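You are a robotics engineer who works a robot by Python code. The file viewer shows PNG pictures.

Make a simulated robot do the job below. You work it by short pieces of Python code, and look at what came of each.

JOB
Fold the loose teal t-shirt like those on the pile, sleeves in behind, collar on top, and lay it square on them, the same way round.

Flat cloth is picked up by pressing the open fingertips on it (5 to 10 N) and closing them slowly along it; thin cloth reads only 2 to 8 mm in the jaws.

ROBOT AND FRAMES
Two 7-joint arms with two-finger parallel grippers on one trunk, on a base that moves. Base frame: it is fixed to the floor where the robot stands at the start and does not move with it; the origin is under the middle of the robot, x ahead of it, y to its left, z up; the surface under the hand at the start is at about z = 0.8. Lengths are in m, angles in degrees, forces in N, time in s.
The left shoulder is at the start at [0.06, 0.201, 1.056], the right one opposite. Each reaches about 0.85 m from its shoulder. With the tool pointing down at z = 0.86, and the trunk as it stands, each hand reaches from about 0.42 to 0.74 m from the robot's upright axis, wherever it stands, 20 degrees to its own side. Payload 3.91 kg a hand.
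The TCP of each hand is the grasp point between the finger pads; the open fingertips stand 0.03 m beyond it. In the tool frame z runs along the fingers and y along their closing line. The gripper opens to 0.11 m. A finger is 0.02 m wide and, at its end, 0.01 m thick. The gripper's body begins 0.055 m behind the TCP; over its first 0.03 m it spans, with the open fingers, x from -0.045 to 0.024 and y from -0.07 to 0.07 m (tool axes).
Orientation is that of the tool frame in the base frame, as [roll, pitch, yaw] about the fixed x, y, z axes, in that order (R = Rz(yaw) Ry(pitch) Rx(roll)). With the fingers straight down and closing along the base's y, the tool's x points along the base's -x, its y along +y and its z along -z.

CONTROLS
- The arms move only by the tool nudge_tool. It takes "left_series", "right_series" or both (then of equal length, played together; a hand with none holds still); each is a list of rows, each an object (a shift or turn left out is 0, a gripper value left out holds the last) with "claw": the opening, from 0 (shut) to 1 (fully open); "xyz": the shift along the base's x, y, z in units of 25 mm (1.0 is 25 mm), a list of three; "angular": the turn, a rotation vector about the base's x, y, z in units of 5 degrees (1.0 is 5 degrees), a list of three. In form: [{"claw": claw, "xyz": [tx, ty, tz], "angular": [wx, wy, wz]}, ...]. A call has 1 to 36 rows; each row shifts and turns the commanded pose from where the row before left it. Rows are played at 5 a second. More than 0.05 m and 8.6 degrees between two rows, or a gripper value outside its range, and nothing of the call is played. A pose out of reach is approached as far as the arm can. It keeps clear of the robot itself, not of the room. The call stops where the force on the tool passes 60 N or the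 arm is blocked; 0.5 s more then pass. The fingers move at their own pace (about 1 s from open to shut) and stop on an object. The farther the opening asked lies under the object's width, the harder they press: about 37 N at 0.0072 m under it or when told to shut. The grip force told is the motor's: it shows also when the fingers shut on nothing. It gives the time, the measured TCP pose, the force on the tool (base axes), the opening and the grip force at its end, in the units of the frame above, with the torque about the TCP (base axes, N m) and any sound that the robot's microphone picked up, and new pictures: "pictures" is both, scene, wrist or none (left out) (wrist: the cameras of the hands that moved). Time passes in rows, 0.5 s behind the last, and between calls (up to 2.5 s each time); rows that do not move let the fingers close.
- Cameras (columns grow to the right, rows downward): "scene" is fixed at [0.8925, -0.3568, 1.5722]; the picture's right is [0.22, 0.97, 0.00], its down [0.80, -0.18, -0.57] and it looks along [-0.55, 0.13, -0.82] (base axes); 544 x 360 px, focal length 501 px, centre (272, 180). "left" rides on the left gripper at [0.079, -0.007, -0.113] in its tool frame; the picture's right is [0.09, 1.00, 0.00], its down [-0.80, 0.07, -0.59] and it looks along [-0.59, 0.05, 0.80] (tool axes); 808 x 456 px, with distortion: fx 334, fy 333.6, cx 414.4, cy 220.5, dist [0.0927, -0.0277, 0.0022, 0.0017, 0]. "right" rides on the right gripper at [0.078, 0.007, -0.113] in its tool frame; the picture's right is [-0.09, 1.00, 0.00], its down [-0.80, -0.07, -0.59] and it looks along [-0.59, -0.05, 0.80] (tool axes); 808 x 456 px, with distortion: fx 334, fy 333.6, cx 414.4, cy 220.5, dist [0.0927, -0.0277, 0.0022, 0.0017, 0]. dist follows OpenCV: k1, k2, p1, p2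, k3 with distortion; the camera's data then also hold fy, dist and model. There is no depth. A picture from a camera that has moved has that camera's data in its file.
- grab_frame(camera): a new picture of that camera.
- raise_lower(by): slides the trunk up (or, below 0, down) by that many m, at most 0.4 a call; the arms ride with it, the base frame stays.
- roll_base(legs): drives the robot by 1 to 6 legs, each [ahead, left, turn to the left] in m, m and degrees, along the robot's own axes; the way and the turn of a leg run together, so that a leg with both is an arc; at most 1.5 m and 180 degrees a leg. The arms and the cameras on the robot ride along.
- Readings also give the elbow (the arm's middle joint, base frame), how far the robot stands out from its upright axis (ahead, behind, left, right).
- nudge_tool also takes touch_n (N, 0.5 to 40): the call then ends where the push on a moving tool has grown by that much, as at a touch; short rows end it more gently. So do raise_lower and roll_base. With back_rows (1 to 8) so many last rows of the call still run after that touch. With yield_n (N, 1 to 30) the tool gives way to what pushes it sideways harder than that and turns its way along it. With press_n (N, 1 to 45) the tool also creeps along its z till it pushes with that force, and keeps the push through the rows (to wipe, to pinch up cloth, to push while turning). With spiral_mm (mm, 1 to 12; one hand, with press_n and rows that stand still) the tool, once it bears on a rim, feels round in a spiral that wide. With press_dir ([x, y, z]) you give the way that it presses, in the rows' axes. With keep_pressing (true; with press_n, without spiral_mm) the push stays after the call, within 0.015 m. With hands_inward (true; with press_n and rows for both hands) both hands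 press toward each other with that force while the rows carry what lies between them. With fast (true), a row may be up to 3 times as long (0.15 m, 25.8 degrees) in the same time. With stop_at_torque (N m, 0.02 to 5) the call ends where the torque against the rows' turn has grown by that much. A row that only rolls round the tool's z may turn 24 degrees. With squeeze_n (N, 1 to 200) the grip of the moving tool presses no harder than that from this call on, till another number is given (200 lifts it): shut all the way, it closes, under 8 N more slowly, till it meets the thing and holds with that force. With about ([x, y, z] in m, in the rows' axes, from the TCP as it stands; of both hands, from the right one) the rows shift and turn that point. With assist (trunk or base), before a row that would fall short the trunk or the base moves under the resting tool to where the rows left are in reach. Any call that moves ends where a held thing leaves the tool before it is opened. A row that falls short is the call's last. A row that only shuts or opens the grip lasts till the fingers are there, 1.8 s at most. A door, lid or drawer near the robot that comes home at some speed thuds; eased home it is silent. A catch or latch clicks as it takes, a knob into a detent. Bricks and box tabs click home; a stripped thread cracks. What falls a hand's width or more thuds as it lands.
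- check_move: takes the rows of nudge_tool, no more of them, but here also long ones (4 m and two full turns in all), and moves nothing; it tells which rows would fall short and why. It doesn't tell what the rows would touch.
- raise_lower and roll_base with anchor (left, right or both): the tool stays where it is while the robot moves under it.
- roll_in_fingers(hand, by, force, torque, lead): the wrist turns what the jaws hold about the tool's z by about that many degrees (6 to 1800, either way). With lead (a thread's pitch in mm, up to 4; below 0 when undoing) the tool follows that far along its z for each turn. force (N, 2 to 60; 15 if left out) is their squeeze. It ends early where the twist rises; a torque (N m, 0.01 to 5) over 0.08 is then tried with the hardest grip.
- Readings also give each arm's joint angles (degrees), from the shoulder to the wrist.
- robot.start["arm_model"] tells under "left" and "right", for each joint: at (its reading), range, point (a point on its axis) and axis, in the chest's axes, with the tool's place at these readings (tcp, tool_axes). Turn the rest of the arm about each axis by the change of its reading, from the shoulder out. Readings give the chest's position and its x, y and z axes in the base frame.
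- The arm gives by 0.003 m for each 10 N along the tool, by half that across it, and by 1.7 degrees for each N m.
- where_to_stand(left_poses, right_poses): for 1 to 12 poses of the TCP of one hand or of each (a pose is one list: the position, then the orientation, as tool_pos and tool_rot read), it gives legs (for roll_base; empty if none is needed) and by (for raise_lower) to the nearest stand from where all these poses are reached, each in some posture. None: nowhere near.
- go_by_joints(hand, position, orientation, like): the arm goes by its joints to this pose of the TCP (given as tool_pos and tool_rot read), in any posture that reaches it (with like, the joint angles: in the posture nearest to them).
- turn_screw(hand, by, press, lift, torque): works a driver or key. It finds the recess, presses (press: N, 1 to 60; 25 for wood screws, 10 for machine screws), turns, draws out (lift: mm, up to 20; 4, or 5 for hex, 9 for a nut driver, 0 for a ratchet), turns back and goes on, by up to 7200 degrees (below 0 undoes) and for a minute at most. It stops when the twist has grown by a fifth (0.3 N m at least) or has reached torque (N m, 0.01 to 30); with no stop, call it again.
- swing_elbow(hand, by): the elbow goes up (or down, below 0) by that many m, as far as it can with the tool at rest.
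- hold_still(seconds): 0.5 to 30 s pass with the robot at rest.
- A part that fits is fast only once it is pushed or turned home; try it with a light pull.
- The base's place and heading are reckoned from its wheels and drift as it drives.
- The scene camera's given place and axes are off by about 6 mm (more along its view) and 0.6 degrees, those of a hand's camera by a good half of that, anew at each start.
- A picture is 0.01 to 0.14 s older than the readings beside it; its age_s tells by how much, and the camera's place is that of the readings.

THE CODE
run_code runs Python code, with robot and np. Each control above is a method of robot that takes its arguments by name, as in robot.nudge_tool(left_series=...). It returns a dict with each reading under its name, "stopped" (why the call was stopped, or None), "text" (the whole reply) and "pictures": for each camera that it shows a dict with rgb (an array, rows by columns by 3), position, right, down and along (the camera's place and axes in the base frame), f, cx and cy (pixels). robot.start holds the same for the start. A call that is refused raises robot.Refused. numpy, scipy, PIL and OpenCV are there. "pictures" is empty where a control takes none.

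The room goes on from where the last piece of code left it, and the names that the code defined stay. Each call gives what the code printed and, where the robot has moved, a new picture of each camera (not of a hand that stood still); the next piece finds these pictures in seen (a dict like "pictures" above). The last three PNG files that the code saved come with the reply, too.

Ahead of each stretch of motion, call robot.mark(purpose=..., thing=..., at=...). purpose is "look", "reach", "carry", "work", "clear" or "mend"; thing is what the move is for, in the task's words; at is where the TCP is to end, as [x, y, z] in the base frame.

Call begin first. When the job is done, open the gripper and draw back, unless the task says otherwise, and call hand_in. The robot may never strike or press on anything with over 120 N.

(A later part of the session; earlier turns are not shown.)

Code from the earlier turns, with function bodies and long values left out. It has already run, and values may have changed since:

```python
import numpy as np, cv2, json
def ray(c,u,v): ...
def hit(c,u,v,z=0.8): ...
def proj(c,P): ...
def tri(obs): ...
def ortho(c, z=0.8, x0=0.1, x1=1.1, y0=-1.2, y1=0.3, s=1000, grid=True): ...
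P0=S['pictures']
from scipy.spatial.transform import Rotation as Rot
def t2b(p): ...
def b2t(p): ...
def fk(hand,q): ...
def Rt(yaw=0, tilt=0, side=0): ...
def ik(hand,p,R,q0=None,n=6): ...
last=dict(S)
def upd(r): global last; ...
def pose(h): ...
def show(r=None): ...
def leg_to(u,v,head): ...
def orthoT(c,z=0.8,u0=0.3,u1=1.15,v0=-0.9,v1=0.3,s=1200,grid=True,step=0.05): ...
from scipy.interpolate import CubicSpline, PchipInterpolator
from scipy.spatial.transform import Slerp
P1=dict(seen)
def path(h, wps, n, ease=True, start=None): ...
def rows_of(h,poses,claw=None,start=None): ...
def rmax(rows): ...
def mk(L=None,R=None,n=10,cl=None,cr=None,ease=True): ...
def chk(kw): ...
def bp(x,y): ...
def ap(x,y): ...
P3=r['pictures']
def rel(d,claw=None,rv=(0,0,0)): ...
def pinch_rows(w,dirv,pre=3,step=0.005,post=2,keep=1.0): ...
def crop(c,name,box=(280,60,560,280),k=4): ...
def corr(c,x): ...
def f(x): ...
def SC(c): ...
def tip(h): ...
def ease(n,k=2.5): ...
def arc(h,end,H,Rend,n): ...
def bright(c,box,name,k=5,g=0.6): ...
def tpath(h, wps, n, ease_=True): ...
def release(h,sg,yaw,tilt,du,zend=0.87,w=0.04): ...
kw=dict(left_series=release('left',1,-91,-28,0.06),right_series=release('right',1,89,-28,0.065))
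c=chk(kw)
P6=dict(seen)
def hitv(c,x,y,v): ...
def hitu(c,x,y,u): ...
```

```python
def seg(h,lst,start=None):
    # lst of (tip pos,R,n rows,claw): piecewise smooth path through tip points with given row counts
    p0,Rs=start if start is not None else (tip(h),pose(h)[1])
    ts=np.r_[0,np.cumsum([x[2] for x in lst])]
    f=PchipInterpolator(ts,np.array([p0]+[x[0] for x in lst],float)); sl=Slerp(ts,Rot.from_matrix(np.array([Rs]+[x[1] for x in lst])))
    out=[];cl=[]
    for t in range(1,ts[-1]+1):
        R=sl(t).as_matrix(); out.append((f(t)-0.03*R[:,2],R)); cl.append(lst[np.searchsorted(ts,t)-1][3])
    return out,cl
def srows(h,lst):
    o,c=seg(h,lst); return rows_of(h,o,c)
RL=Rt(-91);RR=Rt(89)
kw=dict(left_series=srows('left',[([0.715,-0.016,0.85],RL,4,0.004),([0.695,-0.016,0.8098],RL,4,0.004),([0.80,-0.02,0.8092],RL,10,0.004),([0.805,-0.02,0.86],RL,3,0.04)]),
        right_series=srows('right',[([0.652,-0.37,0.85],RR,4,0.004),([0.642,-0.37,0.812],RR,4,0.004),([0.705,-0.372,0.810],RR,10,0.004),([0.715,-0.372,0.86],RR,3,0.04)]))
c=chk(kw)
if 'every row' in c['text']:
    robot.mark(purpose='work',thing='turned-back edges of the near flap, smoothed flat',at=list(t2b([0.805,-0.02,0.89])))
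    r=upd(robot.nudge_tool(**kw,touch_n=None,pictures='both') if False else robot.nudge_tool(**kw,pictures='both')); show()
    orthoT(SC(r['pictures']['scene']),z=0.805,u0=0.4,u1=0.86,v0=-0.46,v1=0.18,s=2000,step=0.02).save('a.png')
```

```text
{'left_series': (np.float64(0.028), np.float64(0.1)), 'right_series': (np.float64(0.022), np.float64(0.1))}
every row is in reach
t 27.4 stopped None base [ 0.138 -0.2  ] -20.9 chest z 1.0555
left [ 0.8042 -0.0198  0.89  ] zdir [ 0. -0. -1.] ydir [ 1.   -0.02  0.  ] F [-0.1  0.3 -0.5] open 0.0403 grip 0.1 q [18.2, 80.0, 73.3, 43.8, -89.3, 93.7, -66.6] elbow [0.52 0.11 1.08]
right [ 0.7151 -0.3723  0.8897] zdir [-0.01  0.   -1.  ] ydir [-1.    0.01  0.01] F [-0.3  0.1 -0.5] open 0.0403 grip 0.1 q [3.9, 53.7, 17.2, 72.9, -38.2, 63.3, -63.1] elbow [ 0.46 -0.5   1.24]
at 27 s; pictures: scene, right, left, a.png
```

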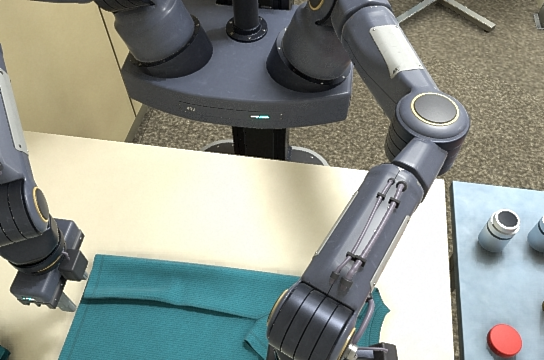

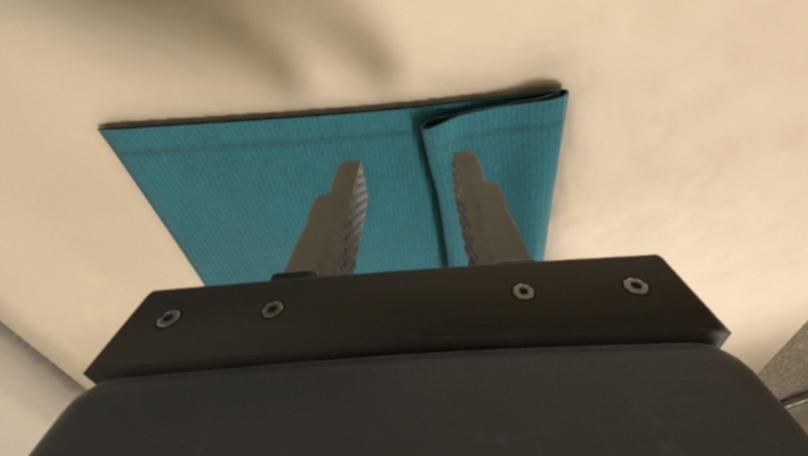

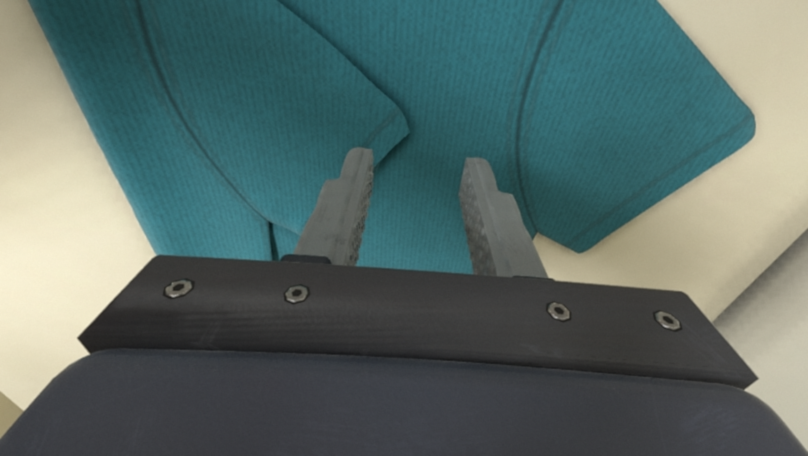

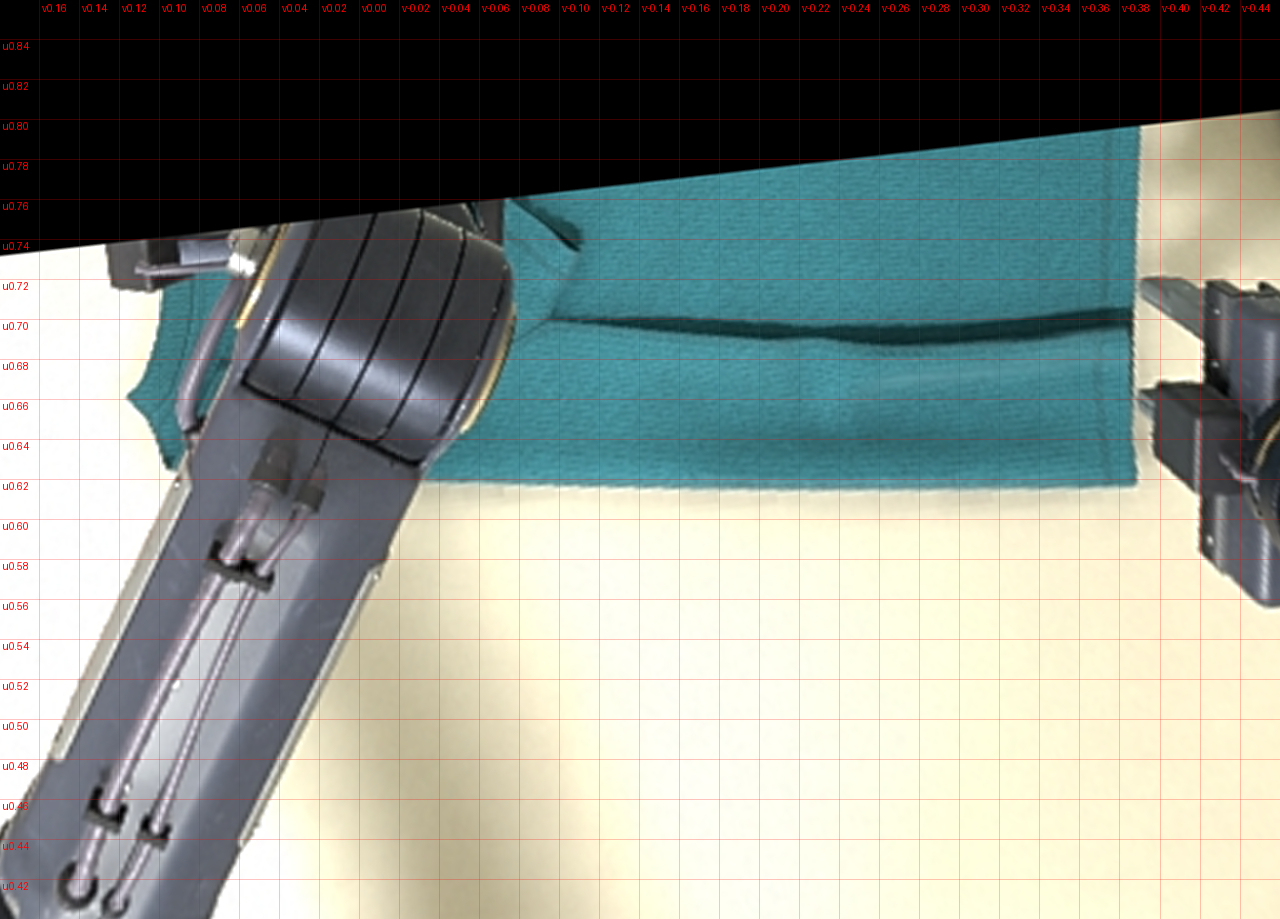

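```python
P7=dict(seen)
for n,PP,k,p in [('wall floor',P3,'left',(100,218)),('wall floor',P3,'left',(255,236)),('tbl right edge',P1,'right',(207,2)),('tbl right edge',P1,'right',(313,275))]:
    print(n,b2t(hit(PP[k],*p,0 if 'floor' in n else 0.8)).round(3))
robot.mark(purpose='reach',thing='far sleeve and far hem corner of the t-shirt',at=list(t2b([0.965,-0.025,0.833])))
r=upd(robot.raise_lower(by=0.06)); show()
L=leg_to(0.283,-0.2,last['robot x, y, heading'][2]); print(L)
r=upd(robot.roll_base(legs=[L])); show(); print(r['text'][:200], last['stands out'])
```

```text
wall floor [-0.564 -0.726 -0.   ]
wall floor [-0.064 -0.772  0.   ]
tbl right edge [ 0.382 -0.822  0.8  ]
tbl right edge [ 0.732 -0.828  0.8  ]
t 28.7 stopped None base [ 0.138 -0.2  ] -20.9 chest z 1.1155
left [ 0.805  -0.0199  0.9493] zdir [ 0. -0. -1.] ydir [ 1.   -0.02  0.  ] F [ 0.2 -0.  -0.2] open 0.0403 grip 0.0 q [18.1, 80.3, 73.9, 43.5, -89.9, 93.9, -66.7] elbow [0.52 0.11 1.13]
right [ 0.7152 -0.3722  0.9485] zdir [-0.01  0.   -1.  ] ydir [-1.    0.01  0.01] F [ 0.   0.  -0.1] open 0.0403 grip 0.1 q [4.1, 53.9, 17.5, 73.0, -38.6, 63.3, -62.8] elbow [ 0.46 -0.5   1.3 ]
[0.14508620583375134, 0.002491465352222223, 0.0]
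t 30.6 stopped None base [ 0.284 -0.205] -20.7 chest z 1.1155
left [ 0.9524 -0.0209  0.9496] zdir [ 0. -0. -1.] ydir [ 1.   -0.02  0.  ] F [ 0.1  0.1 -0.2] open 0.0403 grip 0.1 q [18.2, 80.3, 73.9, 43.6, -89.9, 93.9, -66.7] elbow [0.67 0.11 1.13]
right [ 0.8627 -0.373   0.9491] zdir [-0.01  0.   -1.  ] ydir [-1.    0.01  0.01] F [-0.2  0.   0.1] open 0.0403 grip 0.0 q [4.1, 53.8, 17.5, 73.0, -38.6, 63.4, -62.9] elbow [ 0.61 -0.5   1.3 ]
time: 30.6
left_tool_pos: [0.8878, -0.3454, 0.9496]
left_tool_rot: [179.9, 0.2, 69.0]
left_force: [0.1, 0.1, -0.2]
left_moment: [-0.02, 0.02, 0.0]
left_opening: 0.0403
left_finger_force: 0.1
left_join [0.72, 0.29, 0.38, 0.36]
at 31 s; pictures: scene, right, left
```

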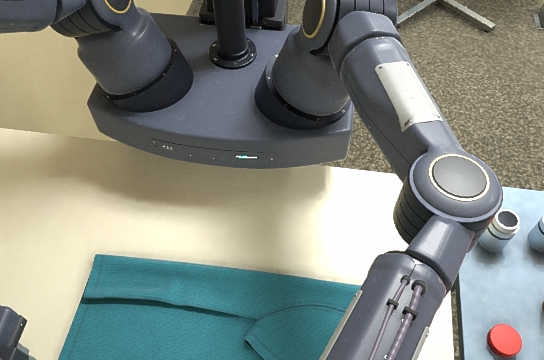

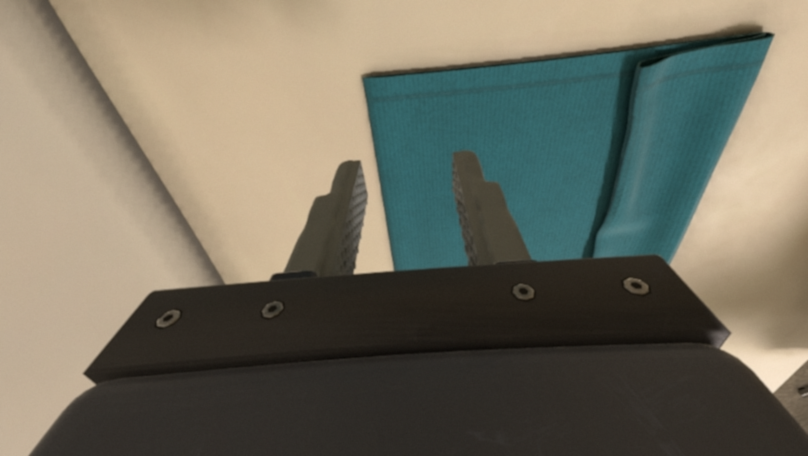

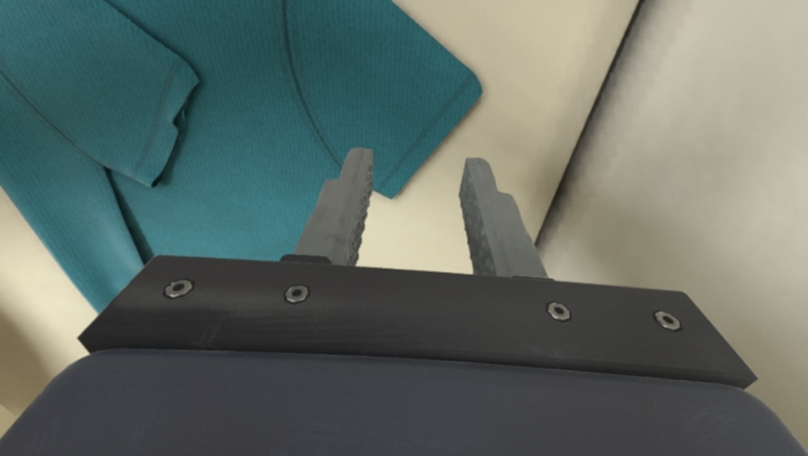

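```python
P8=dict(seen)
for n,k,p in [('hem far','right',(363,76)),('far edge','right',(394,270)),('hem fold','right',(774,35)),('fold','right',(672,260)),('cuff top','left',(482,90)),('cuff bot','left',(391,198)),('near cuff','left',(201,80)),('fold','left',(0,188)),('fold','left',(95,310)),('wall','left',(640,0)),('wall','left',(536,245))]:
    print(n,b2t(hit(P8[k],*p,0.803)).round(3))
orthoT(P8['left'],z=0.803,u0=0.58,u1=1.08,v0=-0.25,v1=0.1,s=2200,step=0.02).save('a.png')
orthoT(P8['right'],z=0.803,u0=0.58,u1=1.08,v0=-0.45,v1=-0.15,s=2200,step=0.02).save('b.png')
```

```text
hem far [ 0.896 -0.394  0.803]
far edge [ 0.901 -0.197  0.803]
hem fold [ 0.624 -0.387  0.803]
fold [ 0.618 -0.184  0.803]
cuff top [ 1.003 -0.01   0.803]
cuff bot [ 0.938 -0.11   0.803]
near cuff [ 0.799 -0.019  0.803]
fold [ 0.607 -0.124  0.803]
fold [ 0.609 -0.285  0.803]
wall [1.09  0.048 0.803]
wall [ 1.087 -0.157  0.803]
at 31 s; pictures: a.png, b.png
```

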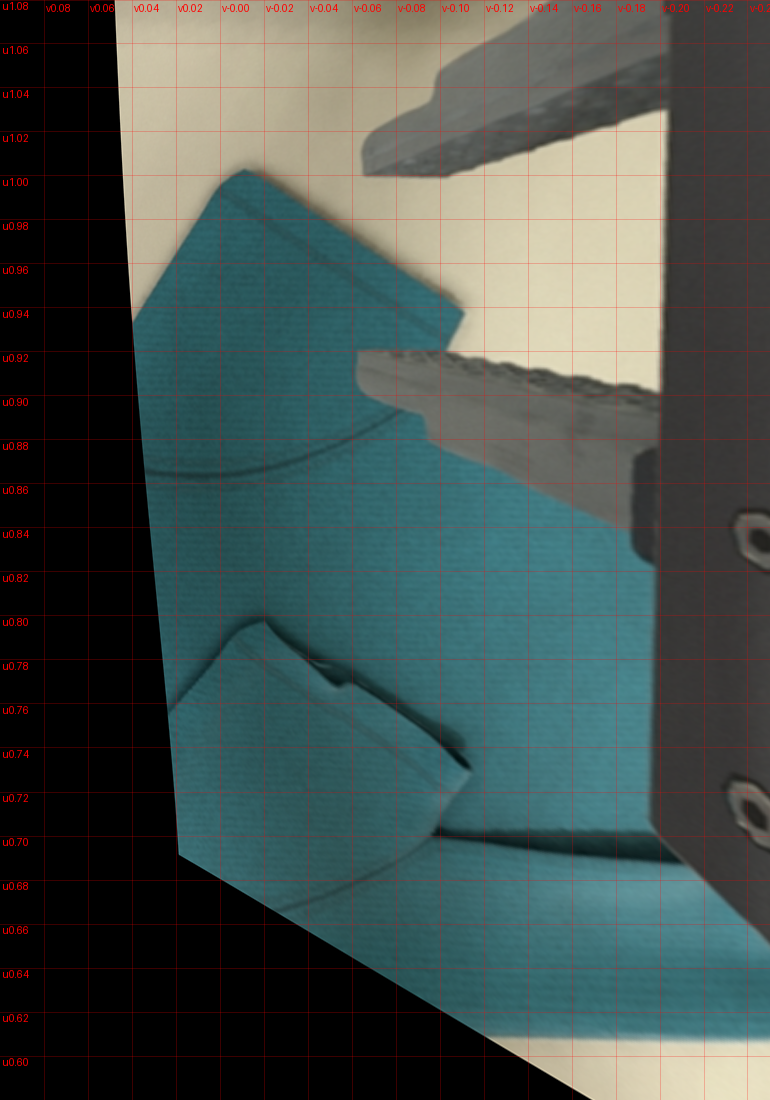

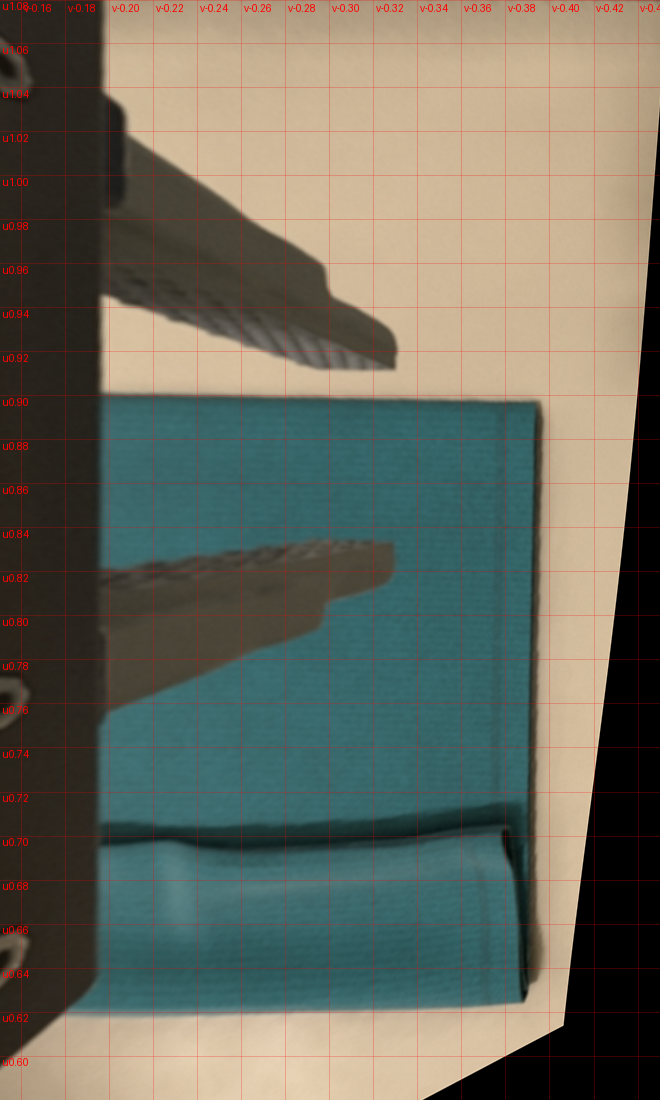

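```python
kw=mk(L=[([0.964,-0.024,0.88],RL),([0.966,-0.024,0.838],RL)],R=[([0.866,-0.376,0.88],RR),([0.866,-0.376,0.838],RR)],n=8,cl=0.035,cr=0.035)
c=chk(kw)
if 'every row' in c['text']:
    r=upd(robot.nudge_tool(**kw,pictures='wrist')); show()
```

```text
{'left_series': (np.float64(0.019), np.float64(0.1)), 'right_series': (np.float64(0.019), np.float64(0.1))}
every row is in reach
t 33.2 stopped None base [ 0.284 -0.205] -20.7 chest z 1.1162
left [ 0.9657 -0.0241  0.8391] zdir [-0. -0. -1.] ydir [ 1.   -0.02  0.  ] F [ 0.1  0.  -0.1] open 0.0351 grip 0.1 q [17.3, 90.8, 70.3, 35.1, -93.3, 84.0, -70.9] elbow [0.67 0.08 1.08]
right [ 0.8655 -0.3764  0.8382] zdir [ 0.  0. -1.] ydir [-1.    0.02 -0.  ] F [-0.2  0.  -0.2] open 0.0354 grip 0.0 q [6.2, 65.4, 13.2, 71.5, -42.3, 51.8, -61.2] elbow [ 0.64 -0.49  1.24]
at 33 s; pictures: scene, right, left
```

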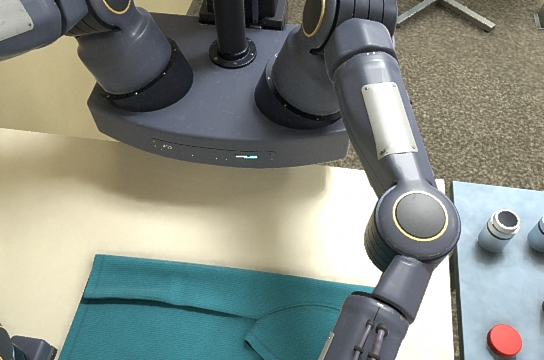

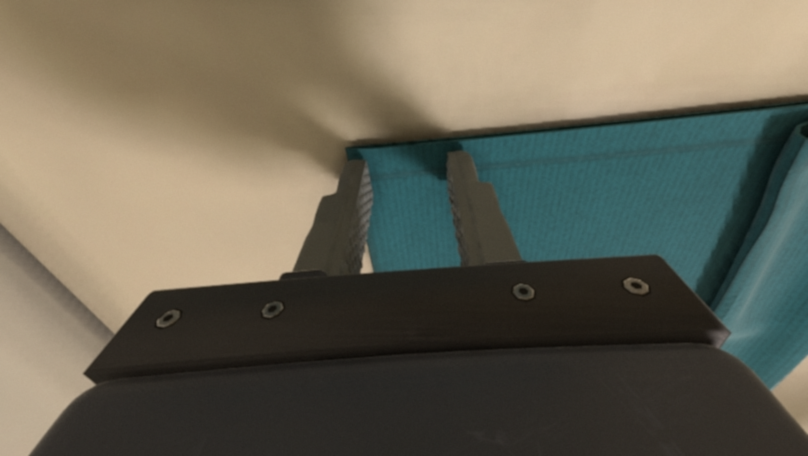

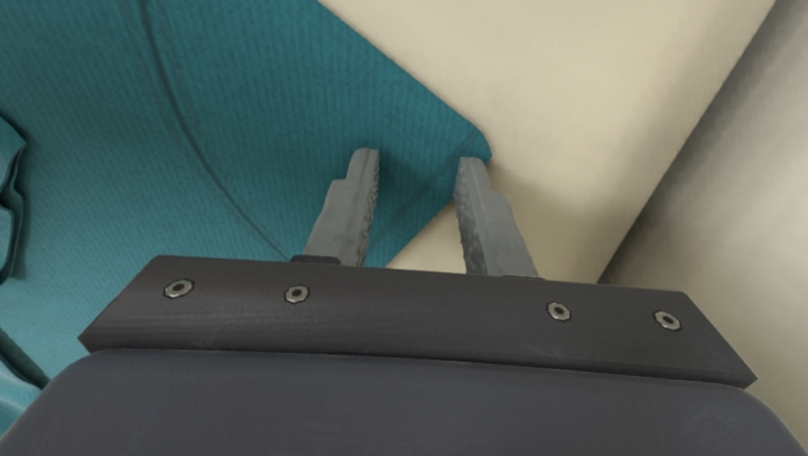

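```python
def pinch_rows(w,dirv,pre=3,step=0.005,post=2,keep=1.0,first=(0,0,0)):
    n=int(round(w/step)); cl=[w]*pre+[max(0,w-step*(i+1)) for i in range(n)]+[0]*post
    sh=np.zeros(len(cl)); sh[pre:pre+n-1]=keep*(w-0.005)/2/(n-1)
    return [rel(np.array(dirv)*s+(np.array(first) if i==0 else 0),c) for i,(s,c) in enumerate(zip(sh,cl))]
r=upd(robot.nudge_tool(left_series=pinch_rows(0.035,[-1,0,0],pre=5,first=(0,0,-0.003)),right_series=pinch_rows(0.035,[-1,0,0],pre=5,first=(0,0.001,-0.003)),press_n=7,pictures='both')); show()
crop(r['pictures']['left'],'a.png',k=3);crop(r['pictures']['right'],'b.png',k=3)
orthoT(SC(r['pictures']['scene']),z=0.805,u0=0.55,u1=0.86,v0=-0.46,v1=0.18,s=2000,step=0.02).save('c.png')
```

```text
t 41.1 stopped None base [ 0.284 -0.205] -20.7 chest z 1.1162
left [ 0.951  -0.0238  0.8323] zdir [ 0.01 -0.   -1.  ] ydir [ 1.   -0.02  0.01] F [ 1.5 -0.1  5.9] open 0.0046 grip 5.9 q [20.7, 90.0, 68.7, 42.5, -93.0, 82.8, -67.1] elbow [0.66 0.1  1.08]
right [ 0.8518 -0.3744  0.8325] zdir [ 0.01 -0.   -1.  ] ydir [-1.    0.01 -0.01] F [0.8 0.2 6.9] open 0.0046 grip 4.6 q [5.9, 64.5, 12.2, 75.2, -43.2, 49.1, -59.4] elbow [ 0.64 -0.49  1.24]
at 41 s; pictures: scene, right, left, a.png, b.png, c.png
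```

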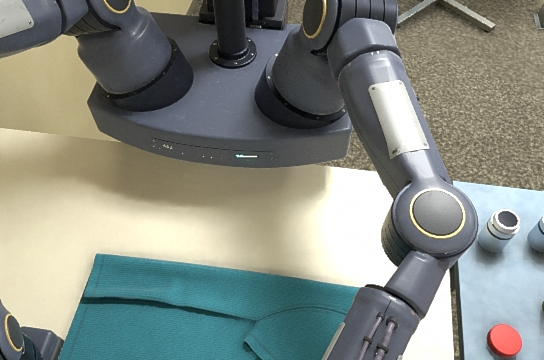

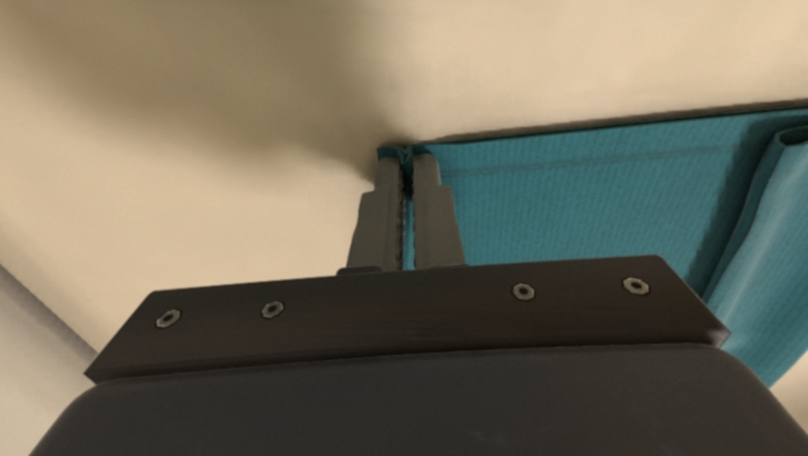

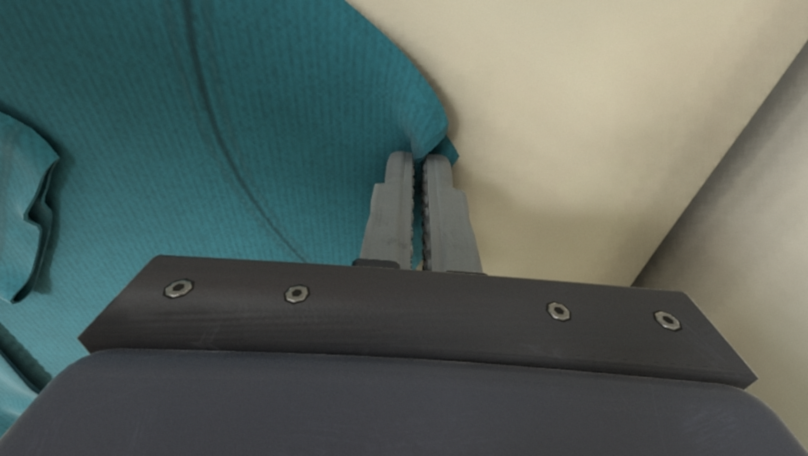

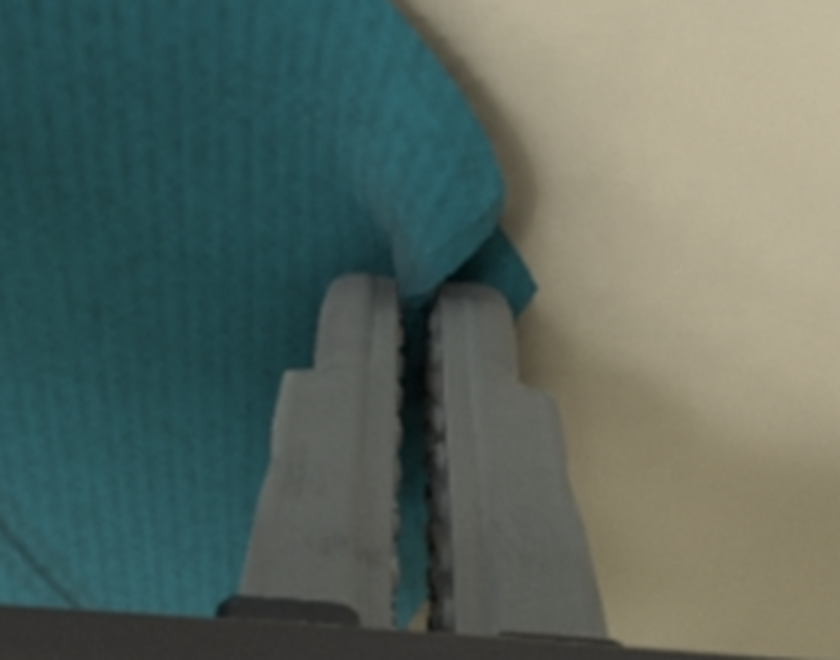

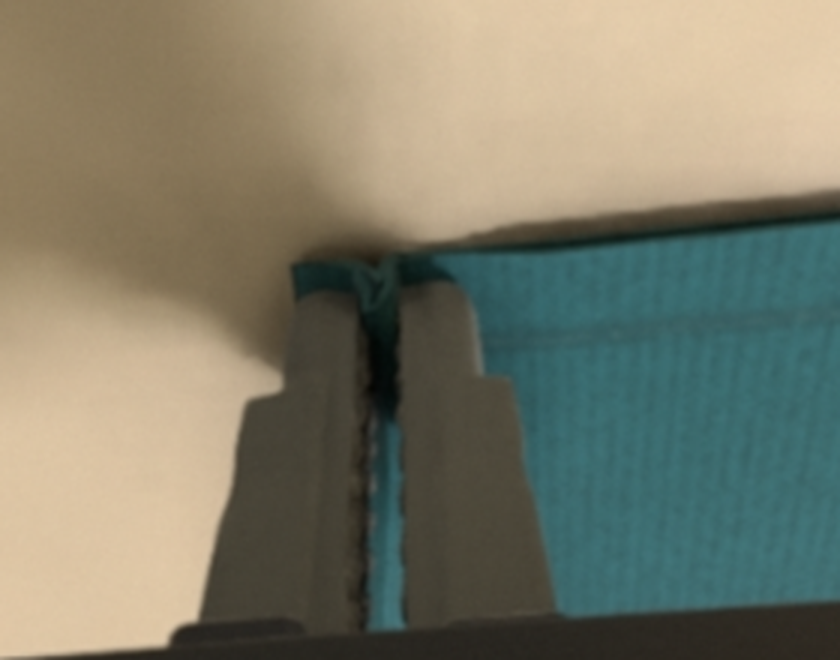

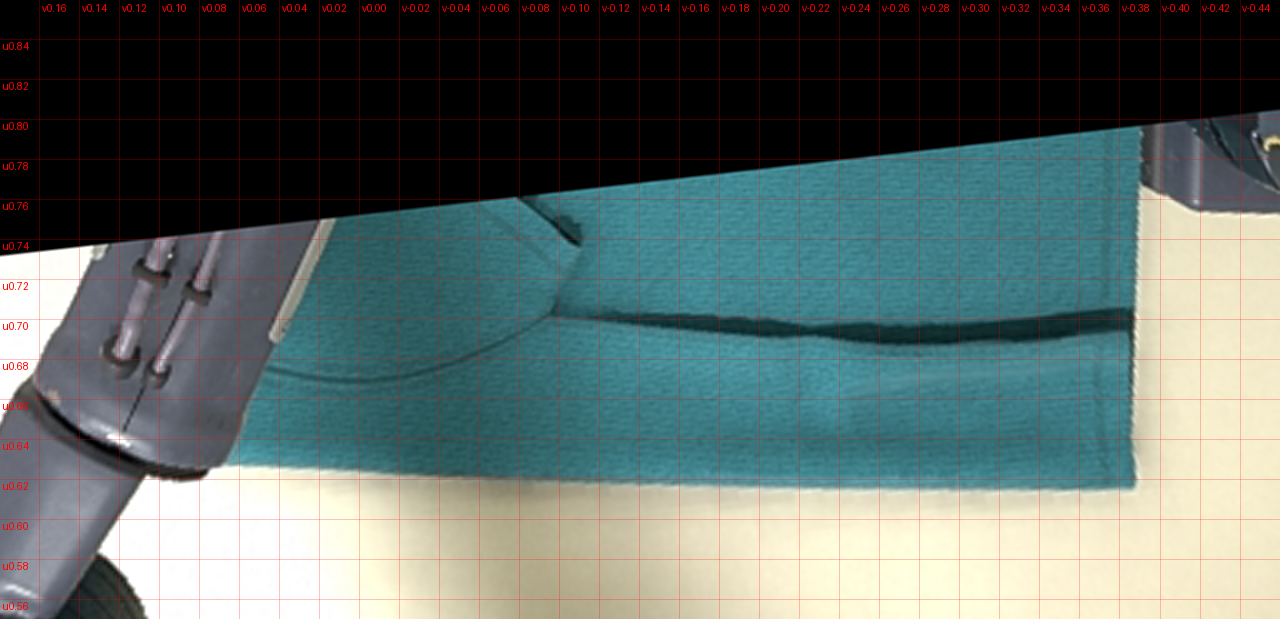

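```python
n=18
aL=arc('left',[0.687,-0.019,0.823],0.095,Rt(-91,28),n); aR=arc('right',[0.759,-0.373,0.816],0.034,Rt(89,28),n)
kw=dict(left_series=rows_of('left',aL,0),right_series=rows_of('right',aR,0))
c=chk(kw)
if 'every row' in c['text']:
    robot.mark(purpose='work',thing='far side and sleeve of the t-shirt, folded in',at=list(t2b(aL[-1][0])))
    r=upd(robot.nudge_tool(**kw,pictures='both')); show()
    P9=r['pictures']
    orthoT(P9['left'],z=0.808,u0=0.56,u1=0.9,v0=-0.2,v1=0.1,s=2500,step=0.02).save('a.png')
    orthoT(P9['right'],z=0.808,u0=0.56,u1=0.9,v0=-0.45,v1=-0.15,s=2500,step=0.02).save('b.png')
```

```text
{'left_series': (np.float64(0.025), np.float64(1.7)), 'right_series': (np.float64(0.009), np.float64(1.7))}
every row is in reach
t 45.7 stopped None base [ 0.284 -0.205] -20.7 chest z 1.1155
left [ 0.6731 -0.0183  0.8461] zdir [ 0.46 -0.   -0.89] ydir [ 0.89 -0.01  0.46] F [-0.   0.1  0. ] open 0.0041 grip 4.2 q [59.2, 78.6, 59.4, 135.7, -137.0, 76.6, -5.4] elbow [0.52 0.28 1.08]
right [ 0.7439 -0.3728  0.8391] zdir [ 0.46  0.   -0.89] ydir [-0.89  0.02 -0.46] F [0.6 0.6 0.1] open 0.0046 grip 4.1 q [-45.3, 73.2, -53.5, 120.6, -44.3, -30.2, -19.3] elbow [ 0.57 -0.23  1.29]
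at 46 s; pictures: scene, right, left, a.png, b.png
```

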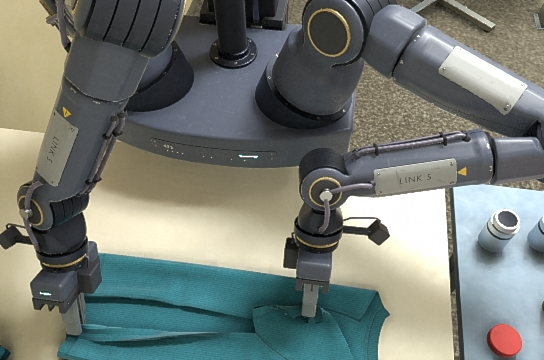

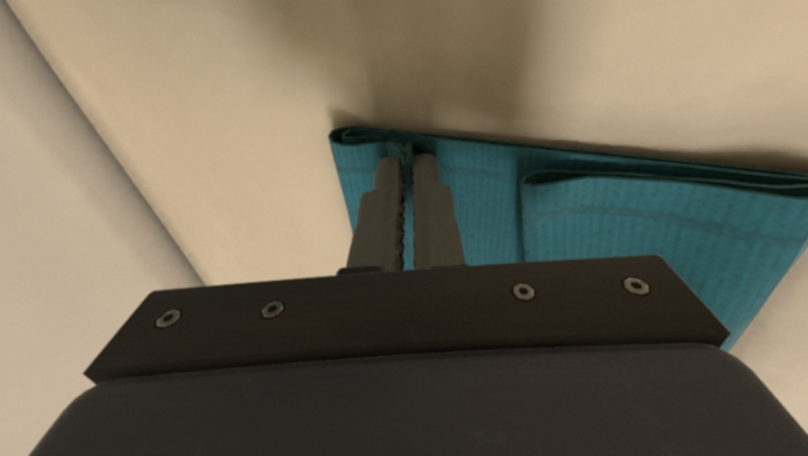

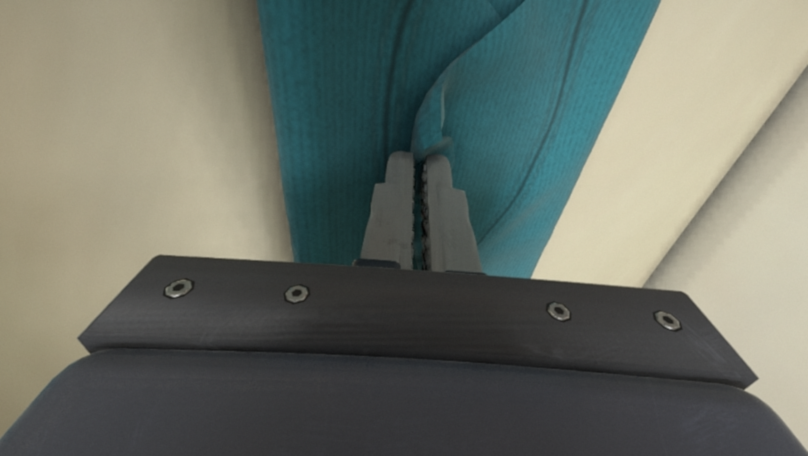

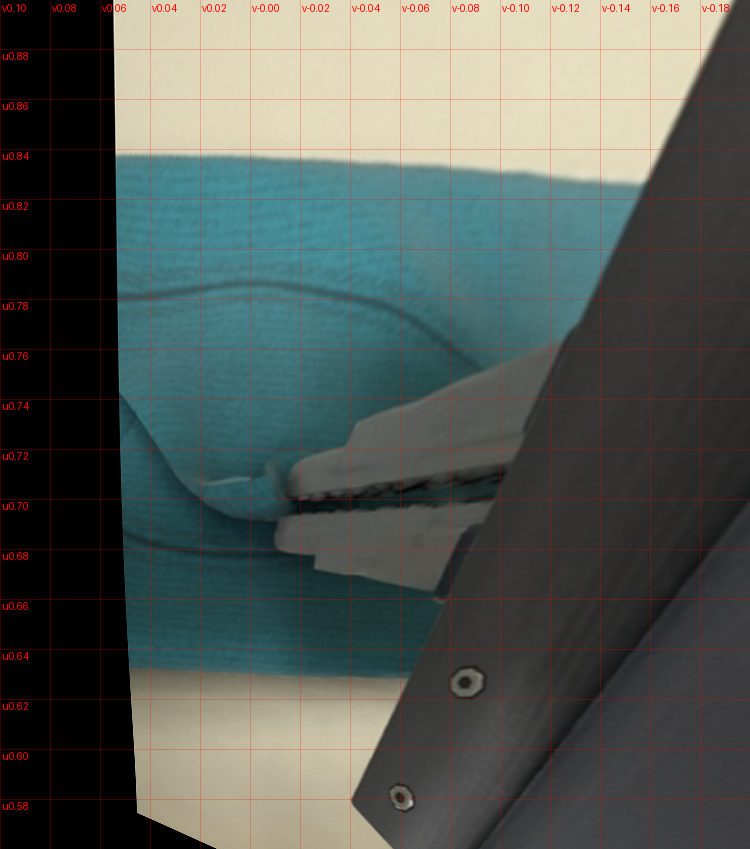

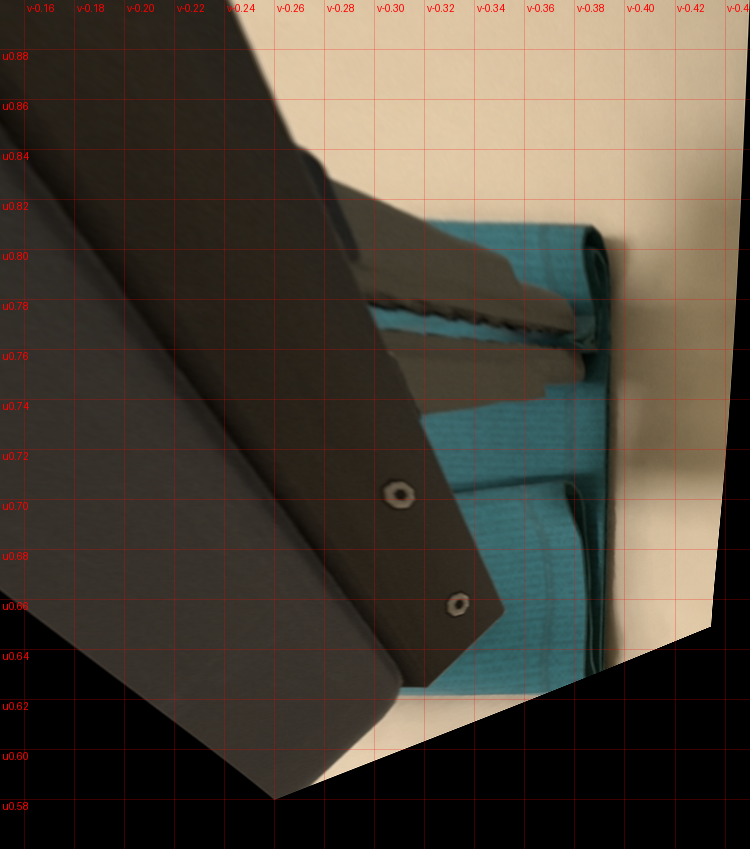

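```python
def brush_release(h,dirv,Rf,t0,t1,zs,dist,w,zup,zend_rise=0.0,nrot=7,nsw=9):
    # control point: inner edge of the trailing fingertip. dirv: direction of the fold; Rf(t): orientation for lean t
    d=np.array(dirv,float); p,R=pose(h); o0=last[h+'_opening']
    sg=np.sign(R[:,1]@d)
    c0=tip(h)-sg*R[:,1]*o0/2
    out=[];cl=[]; N=nrot-2+nsw
    for i in range(1,N+4):
        a=min(1,i/nrot); a=a*a*(3-2*a)*0.5+a*0.5
        Q=Rf(t0+(t1-t0)*a)
        op=lambda j: float(np.clip((j-2)/5,0,1))*w
        o=max(o0,op(i-0.5))
        s=np.clip((i-(nrot-2))/nsw,0,1)
        c=c0+d*dist*s; c[2]=c0[2]+(zs-c0[2])*min(1,i/4)+zend_rise*s**3
        if i>N: c[2]+=zup*[0.25,0.7,1.0][i-N-1]
        q=c+sg*Q[:,1]*o/2
        out.append((q-0.03*Q[:,2],Q)); cl.append(op(i))
    return rows_of(h,out,cl)
kw=dict(left_series=brush_release('left',[-1,0,0],lambda t:Rt(-91,t),28,-18,0.8155,0.05,0.04,0.05,0.004),
        right_series=brush_release('right',[-1,0,0],lambda t:Rt(89,t),28,-22,0.8125,0.046,0.04,0.055,0.0))
c=chk(kw)
if 'every row' in c['text']:
    robot.mark(purpose='clear',thing='far side of the t-shirt, brushed flat',at=list(t2b([0.63,-0.02,0.90])))
    r=upd(robot.nudge_tool(**kw,pictures='both')); show()
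    P10=r['pictures']
    orthoT(SC(P10['scene']),z=0.81,u0=0.55,u1=0.86,v0=-0.46,v1=0.18,s=2000,step=0.02).save('c.png')
```

```text
{'left_series': (np.float64(0.023), np.float64(8.2)), 'right_series': (np.float64(0.025), np.float64(8.9))}
every row is in reach
Traceback (most recent call last):
  File "code24", line 24, in <module>
    r=upd(robot.nudge_tool(**kw,pictures='both')); show()
          ~~~~~~~~~~~~~~~~^^^^^^^^^^^^^^^^^^^^^^
Refused: row 4 steps farther than a row can; nothing moved
at 46 s; pictures: scene
```

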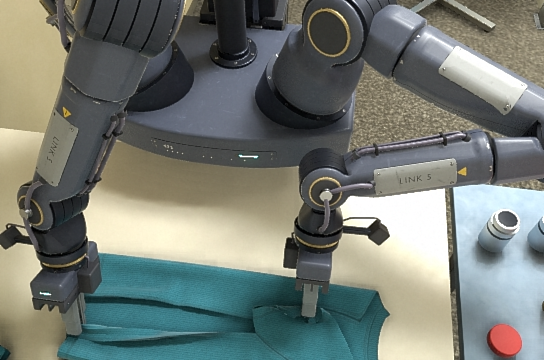

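```python
kw=dict(left_series=brush_release('left',[-1,0,0],lambda t:Rt(-91,t),28,-18,0.8155,0.05,0.04,0.05,0.004,nrot=9),
        right_series=brush_release('right',[-1,0,0],lambda t:Rt(89,t),28,-22,0.8125,0.046,0.04,0.055,0.0,nrot=9))
c=chk(kw)
if 'every row' in c['text']:
    robot.mark(purpose='clear',thing='far side of the t-shirt, brushed flat',at=list(t2b([0.63,-0.02,0.90])))
    r=upd(robot.nudge_tool(**kw,pictures='both')); show()
    P10=r['pictures']
    orthoT(SC(P10['scene']),z=0.81,u0=0.55,u1=0.86,v0=-0.46,v1=0.18,s=2000,step=0.02).save('c.png')
```

```text
{'left_series': (np.float64(0.023), np.float64(6.4)), 'right_series': (np.float64(0.025), np.float64(6.9))}
every row is in reach
t 50.4 stopped None base [ 0.284 -0.205] -20.7 chest z 1.1135
left [ 0.6294 -0.0186  0.9044] zdir [-0.31  0.   -0.95] ydir [ 0.95 -0.02 -0.31] F [ 0.1 -0.1 -0.5] open 0.0403 grip 0.0 q [50.0, 70.6, 72.0, 116.3, -73.2, 91.5, -27.4] elbow [0.56 0.26 1.14]
right [ 0.7062 -0.3728  0.9028] zdir [-0.37  0.   -0.93] ydir [-0.93  0.02  0.37] F [-0.2 -0.2  0.4] open 0.0403 grip 0.1 q [9.9, 51.2, 20.1, 94.7, -34.9, 67.0, -56.7] elbow [ 0.6  -0.53  1.3 ]
at 50 s; pictures: scene, right, left, c.png
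```

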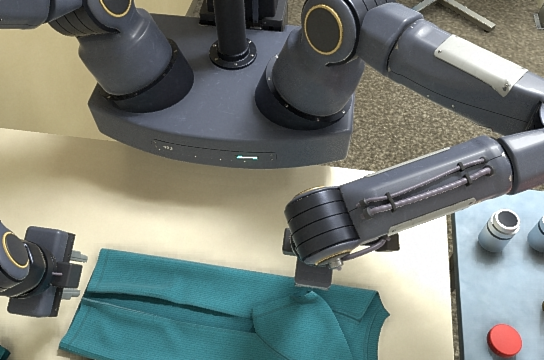

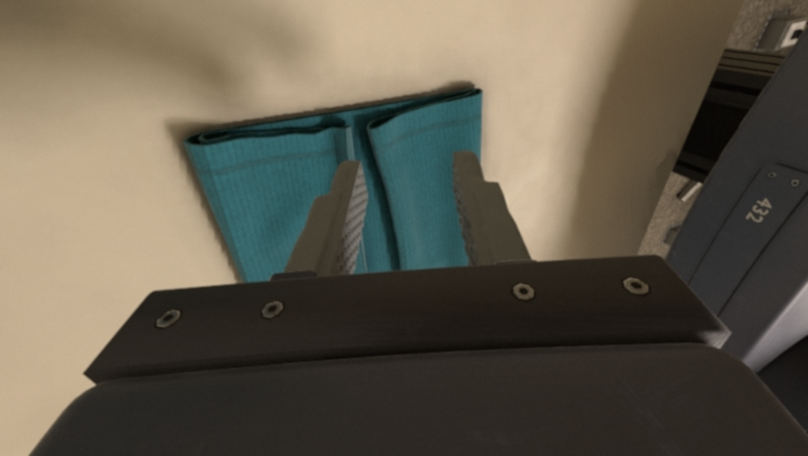

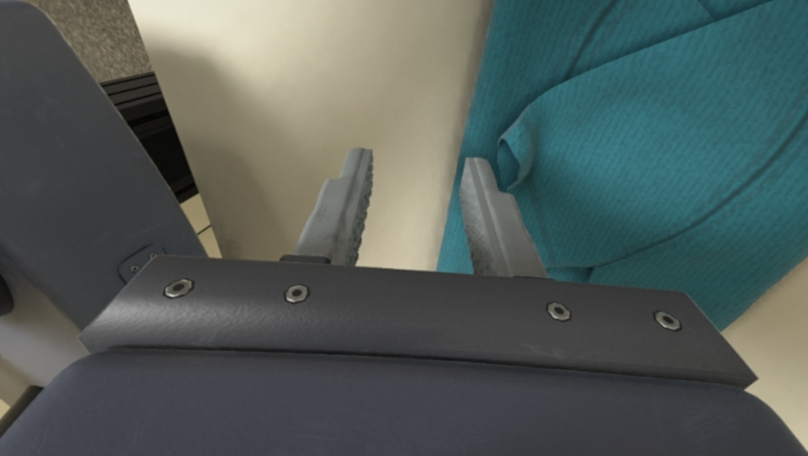

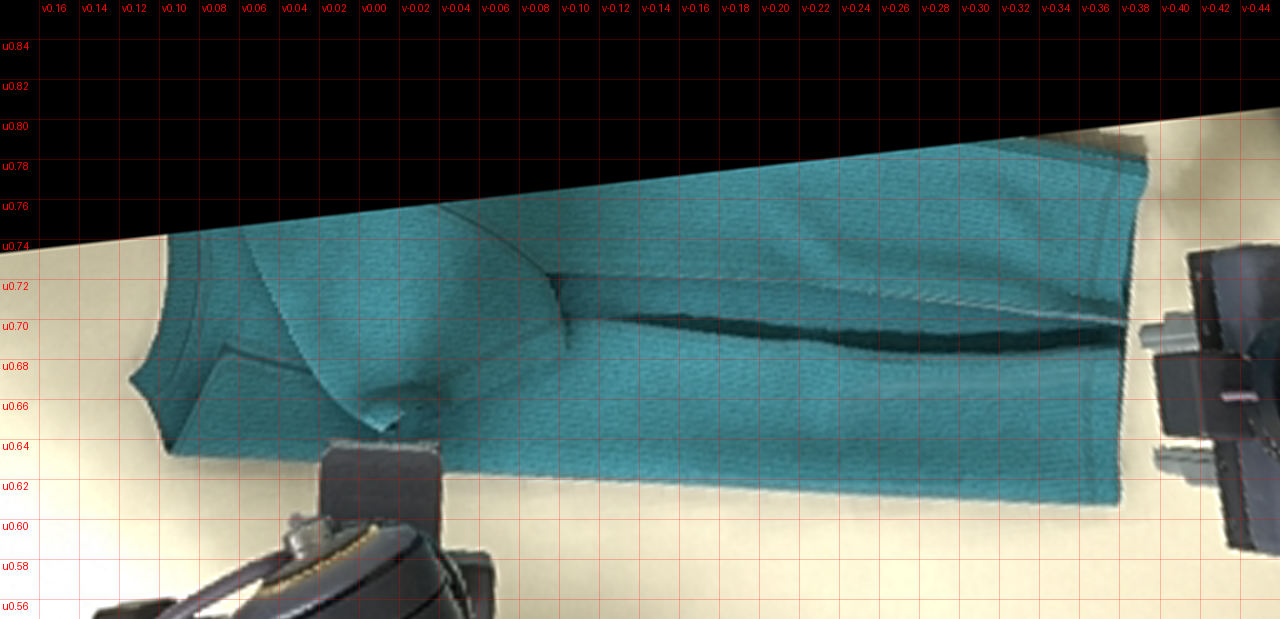

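```python
print('feet',[b2t(hit(P0['left'],*p,0.02)).round(3) for p in [(424,59),(447,69)]])
def emu(wL,wR,stand,n=36):
    # emulate other stand (u,v,heading rel. to table) from the present one
    x,y,h=last['robot x, y, heading']; c=b2t([x,y,0]); h0=h+20
    Q=Rot.from_euler('z',h0-stand[2],degrees=True).as_matrix(); s=np.array([stand[0],stand[1],0])
    f=lambda w:[(c+Q@(np.array(p)-s),Q@R) for p,R in w]
    out={}
    for hd,w in (('left',f(wL)),('right',f(wR))):
        ps=[];st=pose(hd); k=n//len(w)
        for x_ in w:
            ps+=path(hd,[x_],k,False,start=st); st=x_
        out[hd+'_series']=rows_of(hd,ps)
    return robot.check_move(**out)['text']
def tcp(p,R): return (np.array(p)-0.03*R[:,2],R)
for stand in [(0.284,-0.15,-0.7),(0.284,-0.18,8)]:
  for lean in (0,10):
    wL=[tcp([0.648,0.065,0.87],Rt(-3)),tcp([0.648,0.065,0.806],Rt(-3)),tcp([0.638,-0.13,0.95],Rt(-3,lean,15)),tcp([0.628,-0.33,0.83],Rt(-3,lean,30)),tcp([0.626,-0.38,0.82],Rt(-3,lean,-10)),tcp([0.628,-0.345,0.81],Rt(-3,0,0))]
    wR=[tcp([0.83,-0.05,0.89],Rt(150)),tcp([0.811,0.055,0.806],Rt(177)),tcp([0.80,-0.14,0.95],Rt(177,0,15)),tcp([0.79,-0.34,0.83],Rt(177,0,30)),tcp([0.787,-0.39,0.82],Rt(177,0,-10)),tcp([0.775,-0.355,0.81],Rt(177,0,0))]
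    print(stand,lean,emu(wL,wR,stand))
```

```text
feet [array([0.491, 0.184, 0.02 ]), array([0.486, 0.265, 0.02 ])]
(0.284, -0.15, -0.7) 0 every row is in reach
(0.284, -0.15, -0.7) 10 every row is in reach
(0.284, -0.18, 8) 0 every row is in reach
(0.284, -0.18, 8) 10 every row is in reach
at 50 s; pictures: scene
```

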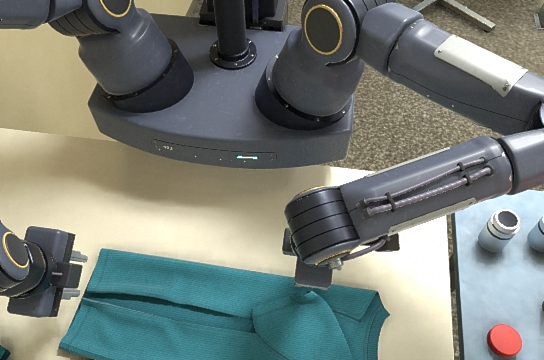

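```python
robot.mark(purpose='reach',thing='both shoulders of the t-shirt',at=list(t2b([0.648,0.065,0.837])))
L=leg_to(0.28,-0.172,-15.5); print(L)
r=upd(robot.roll_base(legs=[L])); show()
RL=Rt(-3);RR=Rt(177)
kw=mk(L=[([0.635,0.06,0.92],Rt(-40,-8)),([0.648,0.065,0.90],RL)],R=[([0.80,-0.17,0.93],Rt(135,-8)),([0.811,0.055,0.90],RR)],n=17,cl=0.04,cr=0.04)
c=chk(kw)
if 'every row' in c['text']:
    r=upd(robot.nudge_tool(**kw,pictures='both')); show()
    P11=r['pictures']
    orthoT(P11['left'],z=0.808,u0=0.56,u1=0.9,v0=-0.14,v1=0.16,s=3000,step=0.02).save('a.png')
    orthoT(P11['right'],z=0.808,u0=0.6,u1=0.94,v0=-0.14,v1=0.16,s=3000,step=0.02).save('b.png')
```

```text
[-0.0032073432412181146, 0.03295250429225008, 5.199999999999999]
t 51.6 stopped None base [ 0.281 -0.169] -15.8 chest z 1.1135
left [0.6069 0.0447 0.9043] zdir [-0.3  -0.03 -0.95] ydir [ 0.95  0.06 -0.31] F [ 0.4 -0.1 -0.7] open 0.0403 grip 0.1 q [50.0, 70.6, 71.9, 116.4, -73.2, 91.5, -27.3] elbow [0.51 0.32 1.14]
right [ 0.7151 -0.3012  0.9023] zdir [-0.37 -0.03 -0.93] ydir [-0.93 -0.06  0.37] F [-0.6 -0.   0.2] open 0.0403 grip 0.0 q [9.9, 51.3, 20.1, 94.7, -35.0, 66.9, -56.7] elbow [ 0.62 -0.46  1.3 ]
{'left_series': (np.float64(0.006), np.float64(5.7)), 'right_series': (np.float64(0.031), np.float64(6.4))}
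every row is in reach
t 56.2 stopped None base [ 0.281 -0.169] -15.9 chest z 1.1133
left [0.648  0.0648 0.9001] zdir [ 0.  0. -1.] ydir [0.05 1.   0.  ] F [ 0.1  0.3 -0.2] open 0.0403 grip 0.0 q [51.5, 61.2, 67.3, 120.7, -84.3, 75.2, 55.8] elbow [0.49 0.32 1.19]
right [0.8115 0.0548 0.9007] zdir [ 0. -0. -1.] ydir [-0.05 -1.   -0.  ] F [0.4 0.  0.2] open 0.0403 grip 0.1 q [-27.5, 88.9, 32.7, 34.9, -51.3, 77.7, -120.2] elbow [ 0.64 -0.2   1.17]
at 56 s; pictures: scene, right, left, a.png, b.png
```

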